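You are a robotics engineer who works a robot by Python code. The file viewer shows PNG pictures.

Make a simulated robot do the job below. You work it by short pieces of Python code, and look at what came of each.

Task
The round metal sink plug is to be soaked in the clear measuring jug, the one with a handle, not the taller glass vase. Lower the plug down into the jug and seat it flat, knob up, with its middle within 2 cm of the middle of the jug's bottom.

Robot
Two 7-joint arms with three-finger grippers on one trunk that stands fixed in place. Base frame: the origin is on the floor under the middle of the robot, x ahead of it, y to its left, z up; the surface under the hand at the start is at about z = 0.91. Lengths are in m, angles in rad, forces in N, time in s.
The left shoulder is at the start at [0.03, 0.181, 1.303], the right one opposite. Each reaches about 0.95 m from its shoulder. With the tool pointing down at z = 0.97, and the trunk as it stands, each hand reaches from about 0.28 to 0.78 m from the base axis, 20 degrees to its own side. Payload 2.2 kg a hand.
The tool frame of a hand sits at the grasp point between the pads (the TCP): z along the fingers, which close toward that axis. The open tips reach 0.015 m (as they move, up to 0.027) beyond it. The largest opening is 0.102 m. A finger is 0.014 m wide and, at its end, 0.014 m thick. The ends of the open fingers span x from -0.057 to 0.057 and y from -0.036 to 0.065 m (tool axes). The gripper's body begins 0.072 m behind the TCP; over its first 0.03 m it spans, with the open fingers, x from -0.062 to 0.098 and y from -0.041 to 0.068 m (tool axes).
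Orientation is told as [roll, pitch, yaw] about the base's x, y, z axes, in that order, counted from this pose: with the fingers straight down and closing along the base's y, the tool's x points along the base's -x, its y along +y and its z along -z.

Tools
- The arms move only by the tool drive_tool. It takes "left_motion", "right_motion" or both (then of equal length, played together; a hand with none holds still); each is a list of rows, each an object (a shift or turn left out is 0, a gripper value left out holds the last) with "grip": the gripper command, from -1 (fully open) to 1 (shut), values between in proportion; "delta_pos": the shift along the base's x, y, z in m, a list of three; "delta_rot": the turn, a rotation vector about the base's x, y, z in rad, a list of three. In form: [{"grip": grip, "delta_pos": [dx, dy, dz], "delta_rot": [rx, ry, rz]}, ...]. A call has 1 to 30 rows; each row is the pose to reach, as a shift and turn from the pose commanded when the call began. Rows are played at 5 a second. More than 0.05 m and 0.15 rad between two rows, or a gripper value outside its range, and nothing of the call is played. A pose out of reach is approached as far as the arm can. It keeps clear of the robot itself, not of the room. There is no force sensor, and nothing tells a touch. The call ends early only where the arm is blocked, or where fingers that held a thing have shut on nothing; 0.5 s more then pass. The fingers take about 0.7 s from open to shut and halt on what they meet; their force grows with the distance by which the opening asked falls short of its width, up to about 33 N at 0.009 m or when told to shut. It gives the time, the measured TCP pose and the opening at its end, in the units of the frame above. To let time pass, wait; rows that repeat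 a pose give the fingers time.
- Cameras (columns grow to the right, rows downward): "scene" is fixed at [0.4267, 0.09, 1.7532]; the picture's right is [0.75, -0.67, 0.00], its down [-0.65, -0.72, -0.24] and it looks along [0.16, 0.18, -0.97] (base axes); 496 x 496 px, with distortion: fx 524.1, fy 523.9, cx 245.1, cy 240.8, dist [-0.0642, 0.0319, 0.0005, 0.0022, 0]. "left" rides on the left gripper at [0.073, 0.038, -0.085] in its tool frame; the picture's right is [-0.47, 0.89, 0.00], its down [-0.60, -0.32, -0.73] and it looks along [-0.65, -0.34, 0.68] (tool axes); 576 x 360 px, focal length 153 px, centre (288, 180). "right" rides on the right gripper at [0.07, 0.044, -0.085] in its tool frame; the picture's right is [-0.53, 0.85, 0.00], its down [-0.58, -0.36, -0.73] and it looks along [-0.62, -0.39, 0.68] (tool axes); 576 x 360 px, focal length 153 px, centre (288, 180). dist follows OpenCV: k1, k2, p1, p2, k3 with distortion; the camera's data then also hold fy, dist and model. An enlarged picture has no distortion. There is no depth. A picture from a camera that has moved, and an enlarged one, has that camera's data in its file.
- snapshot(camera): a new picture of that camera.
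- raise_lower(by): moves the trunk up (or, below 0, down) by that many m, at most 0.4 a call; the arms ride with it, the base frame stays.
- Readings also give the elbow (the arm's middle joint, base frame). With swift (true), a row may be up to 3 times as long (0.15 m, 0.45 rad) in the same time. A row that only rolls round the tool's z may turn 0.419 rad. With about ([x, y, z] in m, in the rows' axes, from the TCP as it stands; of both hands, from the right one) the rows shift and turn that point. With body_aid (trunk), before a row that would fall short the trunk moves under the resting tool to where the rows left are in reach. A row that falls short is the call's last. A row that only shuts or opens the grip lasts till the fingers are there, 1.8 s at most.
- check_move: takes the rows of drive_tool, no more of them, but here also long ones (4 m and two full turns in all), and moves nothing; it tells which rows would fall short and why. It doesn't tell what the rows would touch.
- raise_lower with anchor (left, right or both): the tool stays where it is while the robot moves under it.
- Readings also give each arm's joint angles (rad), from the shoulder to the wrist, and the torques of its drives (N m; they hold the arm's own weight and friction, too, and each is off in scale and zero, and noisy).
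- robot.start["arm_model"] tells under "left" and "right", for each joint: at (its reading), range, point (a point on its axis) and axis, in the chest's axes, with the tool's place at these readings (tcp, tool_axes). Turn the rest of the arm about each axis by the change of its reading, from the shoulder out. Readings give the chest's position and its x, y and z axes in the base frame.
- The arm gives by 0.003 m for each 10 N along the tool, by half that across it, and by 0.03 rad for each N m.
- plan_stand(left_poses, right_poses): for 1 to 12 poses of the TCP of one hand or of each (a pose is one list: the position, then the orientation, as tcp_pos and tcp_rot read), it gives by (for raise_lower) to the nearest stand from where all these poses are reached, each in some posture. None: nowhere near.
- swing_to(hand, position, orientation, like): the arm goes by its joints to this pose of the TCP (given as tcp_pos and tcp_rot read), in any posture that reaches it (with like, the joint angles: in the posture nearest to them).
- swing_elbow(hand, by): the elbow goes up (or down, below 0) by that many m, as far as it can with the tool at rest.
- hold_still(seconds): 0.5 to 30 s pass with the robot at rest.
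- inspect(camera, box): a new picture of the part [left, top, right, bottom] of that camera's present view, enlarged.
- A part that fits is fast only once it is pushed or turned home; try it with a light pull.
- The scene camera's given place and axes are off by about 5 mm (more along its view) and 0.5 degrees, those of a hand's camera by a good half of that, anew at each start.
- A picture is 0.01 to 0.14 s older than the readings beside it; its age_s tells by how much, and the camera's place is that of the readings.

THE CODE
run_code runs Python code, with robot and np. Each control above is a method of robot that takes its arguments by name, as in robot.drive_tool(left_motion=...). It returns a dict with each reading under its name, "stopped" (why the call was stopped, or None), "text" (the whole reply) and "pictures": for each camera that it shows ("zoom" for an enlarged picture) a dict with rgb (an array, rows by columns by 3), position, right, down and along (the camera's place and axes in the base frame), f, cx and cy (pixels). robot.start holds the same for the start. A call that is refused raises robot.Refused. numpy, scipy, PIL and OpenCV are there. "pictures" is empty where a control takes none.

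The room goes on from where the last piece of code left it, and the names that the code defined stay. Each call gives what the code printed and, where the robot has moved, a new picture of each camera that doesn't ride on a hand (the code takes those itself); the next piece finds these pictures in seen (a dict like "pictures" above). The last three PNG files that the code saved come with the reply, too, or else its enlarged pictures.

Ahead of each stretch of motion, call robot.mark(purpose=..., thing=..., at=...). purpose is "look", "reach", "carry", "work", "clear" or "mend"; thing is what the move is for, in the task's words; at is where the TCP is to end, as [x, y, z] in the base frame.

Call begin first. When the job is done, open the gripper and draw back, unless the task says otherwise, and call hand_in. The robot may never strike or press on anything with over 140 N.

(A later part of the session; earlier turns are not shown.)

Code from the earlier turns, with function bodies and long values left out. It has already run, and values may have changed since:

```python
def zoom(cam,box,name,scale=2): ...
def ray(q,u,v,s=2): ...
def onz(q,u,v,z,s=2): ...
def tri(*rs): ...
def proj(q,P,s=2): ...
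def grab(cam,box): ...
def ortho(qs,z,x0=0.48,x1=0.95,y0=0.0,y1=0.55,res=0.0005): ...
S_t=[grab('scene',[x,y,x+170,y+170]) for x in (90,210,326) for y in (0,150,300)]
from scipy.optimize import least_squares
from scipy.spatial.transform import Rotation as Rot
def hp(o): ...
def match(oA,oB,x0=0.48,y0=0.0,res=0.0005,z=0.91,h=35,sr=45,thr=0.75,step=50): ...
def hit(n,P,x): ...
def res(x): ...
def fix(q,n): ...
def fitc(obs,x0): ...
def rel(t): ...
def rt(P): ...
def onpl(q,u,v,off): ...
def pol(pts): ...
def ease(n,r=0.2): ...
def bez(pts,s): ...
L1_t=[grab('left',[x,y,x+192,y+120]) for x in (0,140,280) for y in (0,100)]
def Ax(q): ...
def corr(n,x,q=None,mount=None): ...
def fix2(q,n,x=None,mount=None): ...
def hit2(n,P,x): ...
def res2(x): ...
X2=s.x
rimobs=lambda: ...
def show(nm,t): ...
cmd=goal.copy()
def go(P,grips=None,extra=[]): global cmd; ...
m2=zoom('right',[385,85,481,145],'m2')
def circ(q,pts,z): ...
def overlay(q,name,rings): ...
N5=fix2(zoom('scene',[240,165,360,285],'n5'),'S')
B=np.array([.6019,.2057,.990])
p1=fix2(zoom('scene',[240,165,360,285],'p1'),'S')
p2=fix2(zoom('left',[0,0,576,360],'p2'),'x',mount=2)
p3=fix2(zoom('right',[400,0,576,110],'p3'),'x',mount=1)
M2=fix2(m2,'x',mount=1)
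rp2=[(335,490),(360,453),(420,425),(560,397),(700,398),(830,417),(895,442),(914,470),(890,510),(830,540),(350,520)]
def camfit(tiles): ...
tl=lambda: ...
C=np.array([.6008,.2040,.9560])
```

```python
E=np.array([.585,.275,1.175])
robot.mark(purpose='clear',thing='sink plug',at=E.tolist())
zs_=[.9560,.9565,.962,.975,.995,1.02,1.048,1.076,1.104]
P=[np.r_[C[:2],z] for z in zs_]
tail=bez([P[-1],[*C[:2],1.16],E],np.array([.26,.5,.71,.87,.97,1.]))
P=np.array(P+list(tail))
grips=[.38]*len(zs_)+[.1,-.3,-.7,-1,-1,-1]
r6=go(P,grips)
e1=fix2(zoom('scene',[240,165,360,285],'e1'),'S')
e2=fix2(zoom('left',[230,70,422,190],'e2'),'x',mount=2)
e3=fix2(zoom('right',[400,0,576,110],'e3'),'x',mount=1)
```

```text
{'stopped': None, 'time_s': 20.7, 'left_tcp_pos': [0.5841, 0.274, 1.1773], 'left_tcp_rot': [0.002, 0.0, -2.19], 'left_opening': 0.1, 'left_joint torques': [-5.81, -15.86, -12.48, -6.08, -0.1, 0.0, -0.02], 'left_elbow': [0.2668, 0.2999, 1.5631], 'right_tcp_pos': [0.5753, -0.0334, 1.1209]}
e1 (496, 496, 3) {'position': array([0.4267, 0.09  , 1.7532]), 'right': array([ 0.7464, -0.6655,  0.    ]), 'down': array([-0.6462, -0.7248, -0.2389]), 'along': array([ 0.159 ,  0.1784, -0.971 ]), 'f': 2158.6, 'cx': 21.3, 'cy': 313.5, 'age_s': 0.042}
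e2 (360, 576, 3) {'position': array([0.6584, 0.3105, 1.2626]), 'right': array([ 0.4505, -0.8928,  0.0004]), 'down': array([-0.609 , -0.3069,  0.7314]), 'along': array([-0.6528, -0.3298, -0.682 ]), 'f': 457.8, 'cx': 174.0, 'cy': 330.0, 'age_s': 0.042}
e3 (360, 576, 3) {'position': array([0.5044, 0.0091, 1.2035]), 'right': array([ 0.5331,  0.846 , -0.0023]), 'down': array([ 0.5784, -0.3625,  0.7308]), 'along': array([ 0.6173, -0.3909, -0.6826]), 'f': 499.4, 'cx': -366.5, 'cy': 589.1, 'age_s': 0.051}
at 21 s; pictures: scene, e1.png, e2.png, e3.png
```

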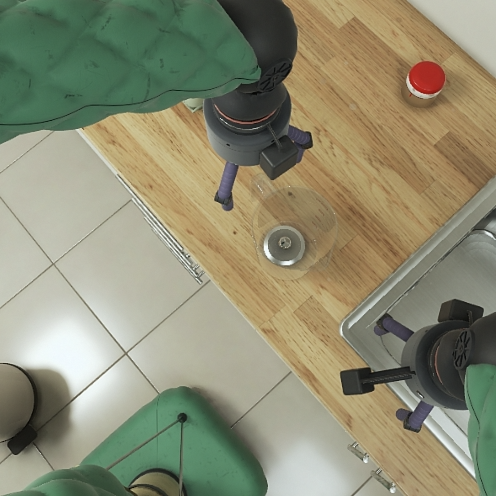

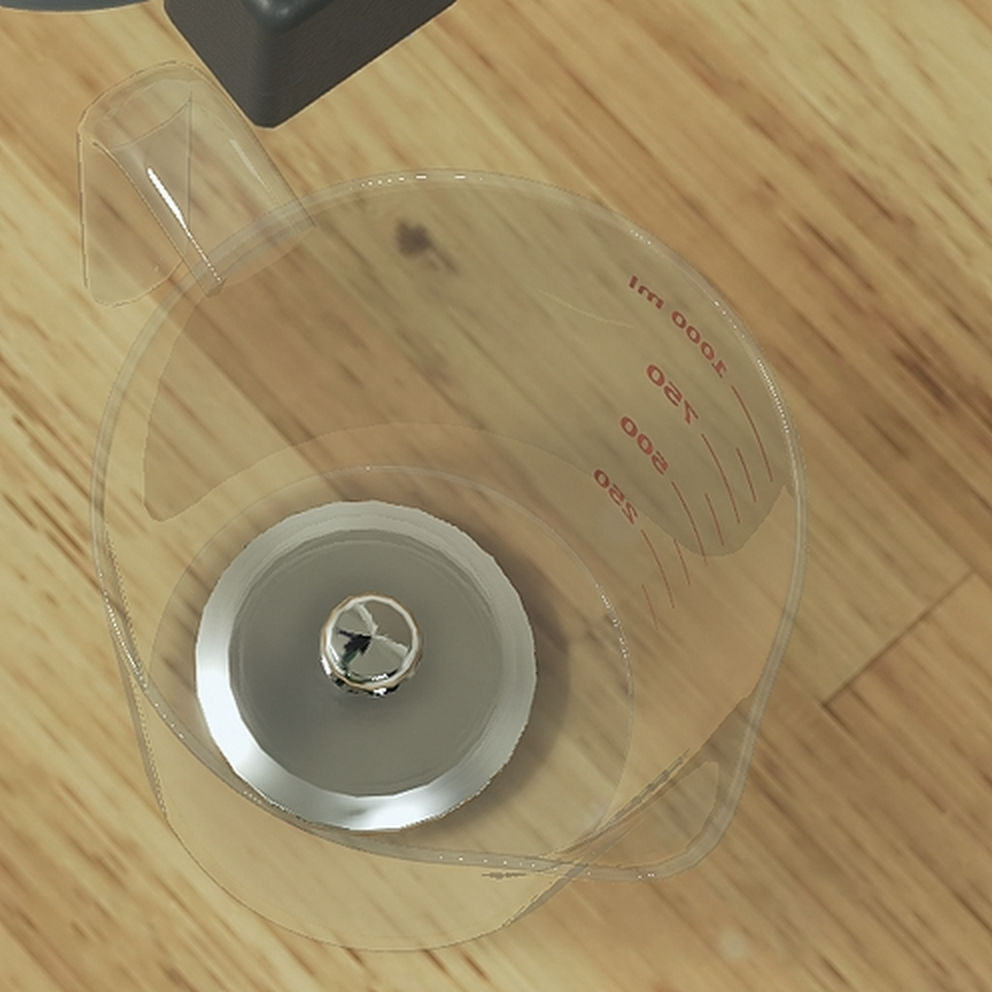

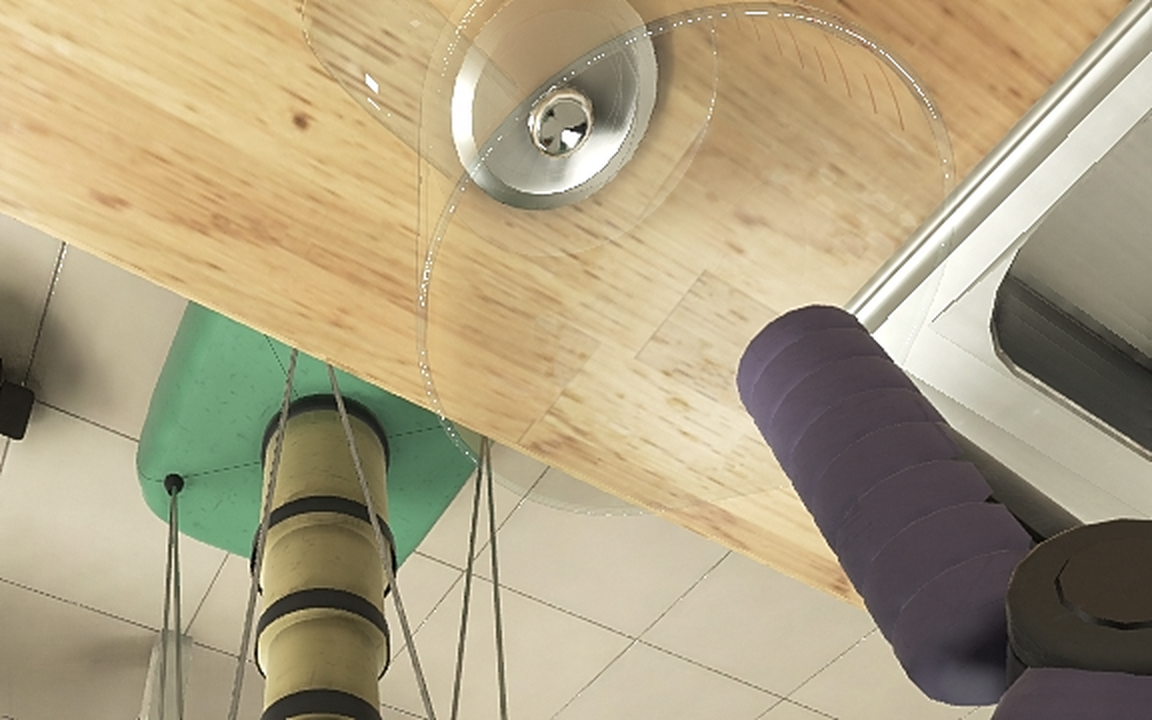

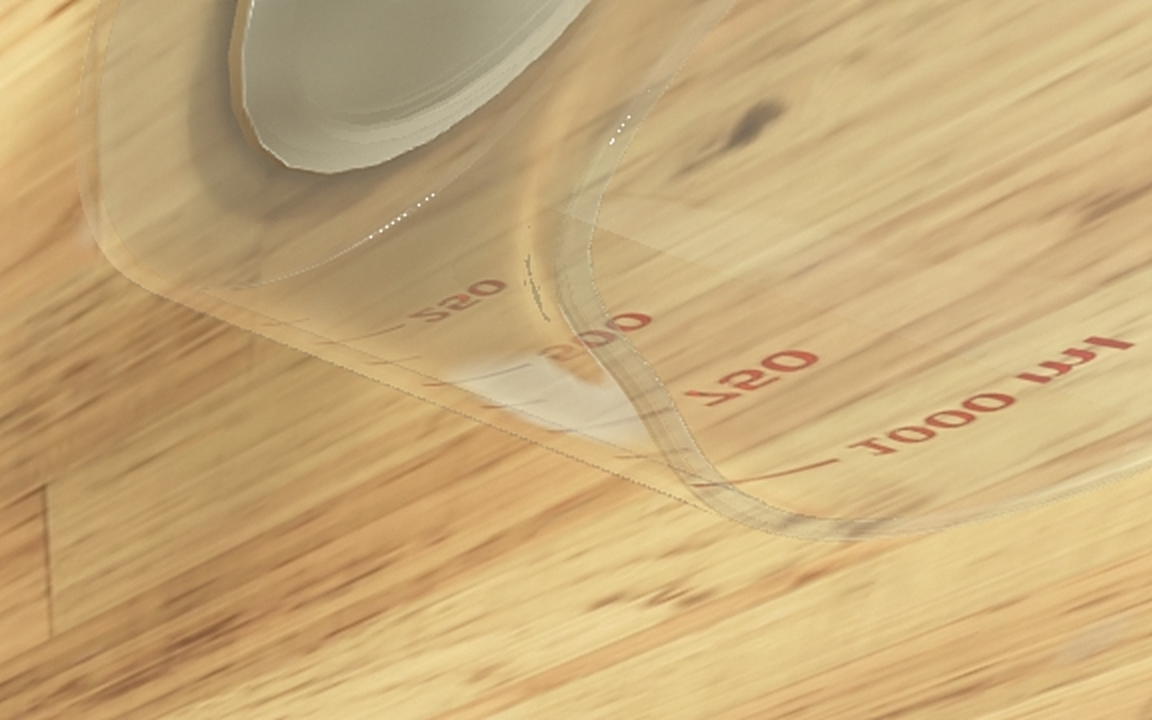

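```python
dc,e=fitc([(e1,[(195,670),(245,547),(365,500),(490,552),(537,660),(490,780),(380,831),(225,755)]),(e3,[(245,80),(260,140),(290,165),(335,171),(400,155),(500,88),(570,20)])],[.6,.2,.92,.033])
bc,_=circ(e1,[(150,660),(200,545),(340,470),(440,471),(573,552),(620,635),(633,710),(605,820)],.915)
kt=onz(e1,371,638,dc[2]+.0206)
print('disc',dc,e,'bottom',bc,'offset',np.linalg.norm(dc[:2]-bc[:2]).round(4),'knob off disc axis',(kt[:2]-dc[:2]).round(4))
```

```text
disc [0.6014 0.2038 0.9174 0.0334] 0.0005 bottom [0.6002 0.1957 0.048 ] offset 0.0082 knob off disc axis [-0.0001  0.0003]
at 21 s; pictures: none, as the robot has not moved
```

Request:
hand_in()

```text
Handed in.
```

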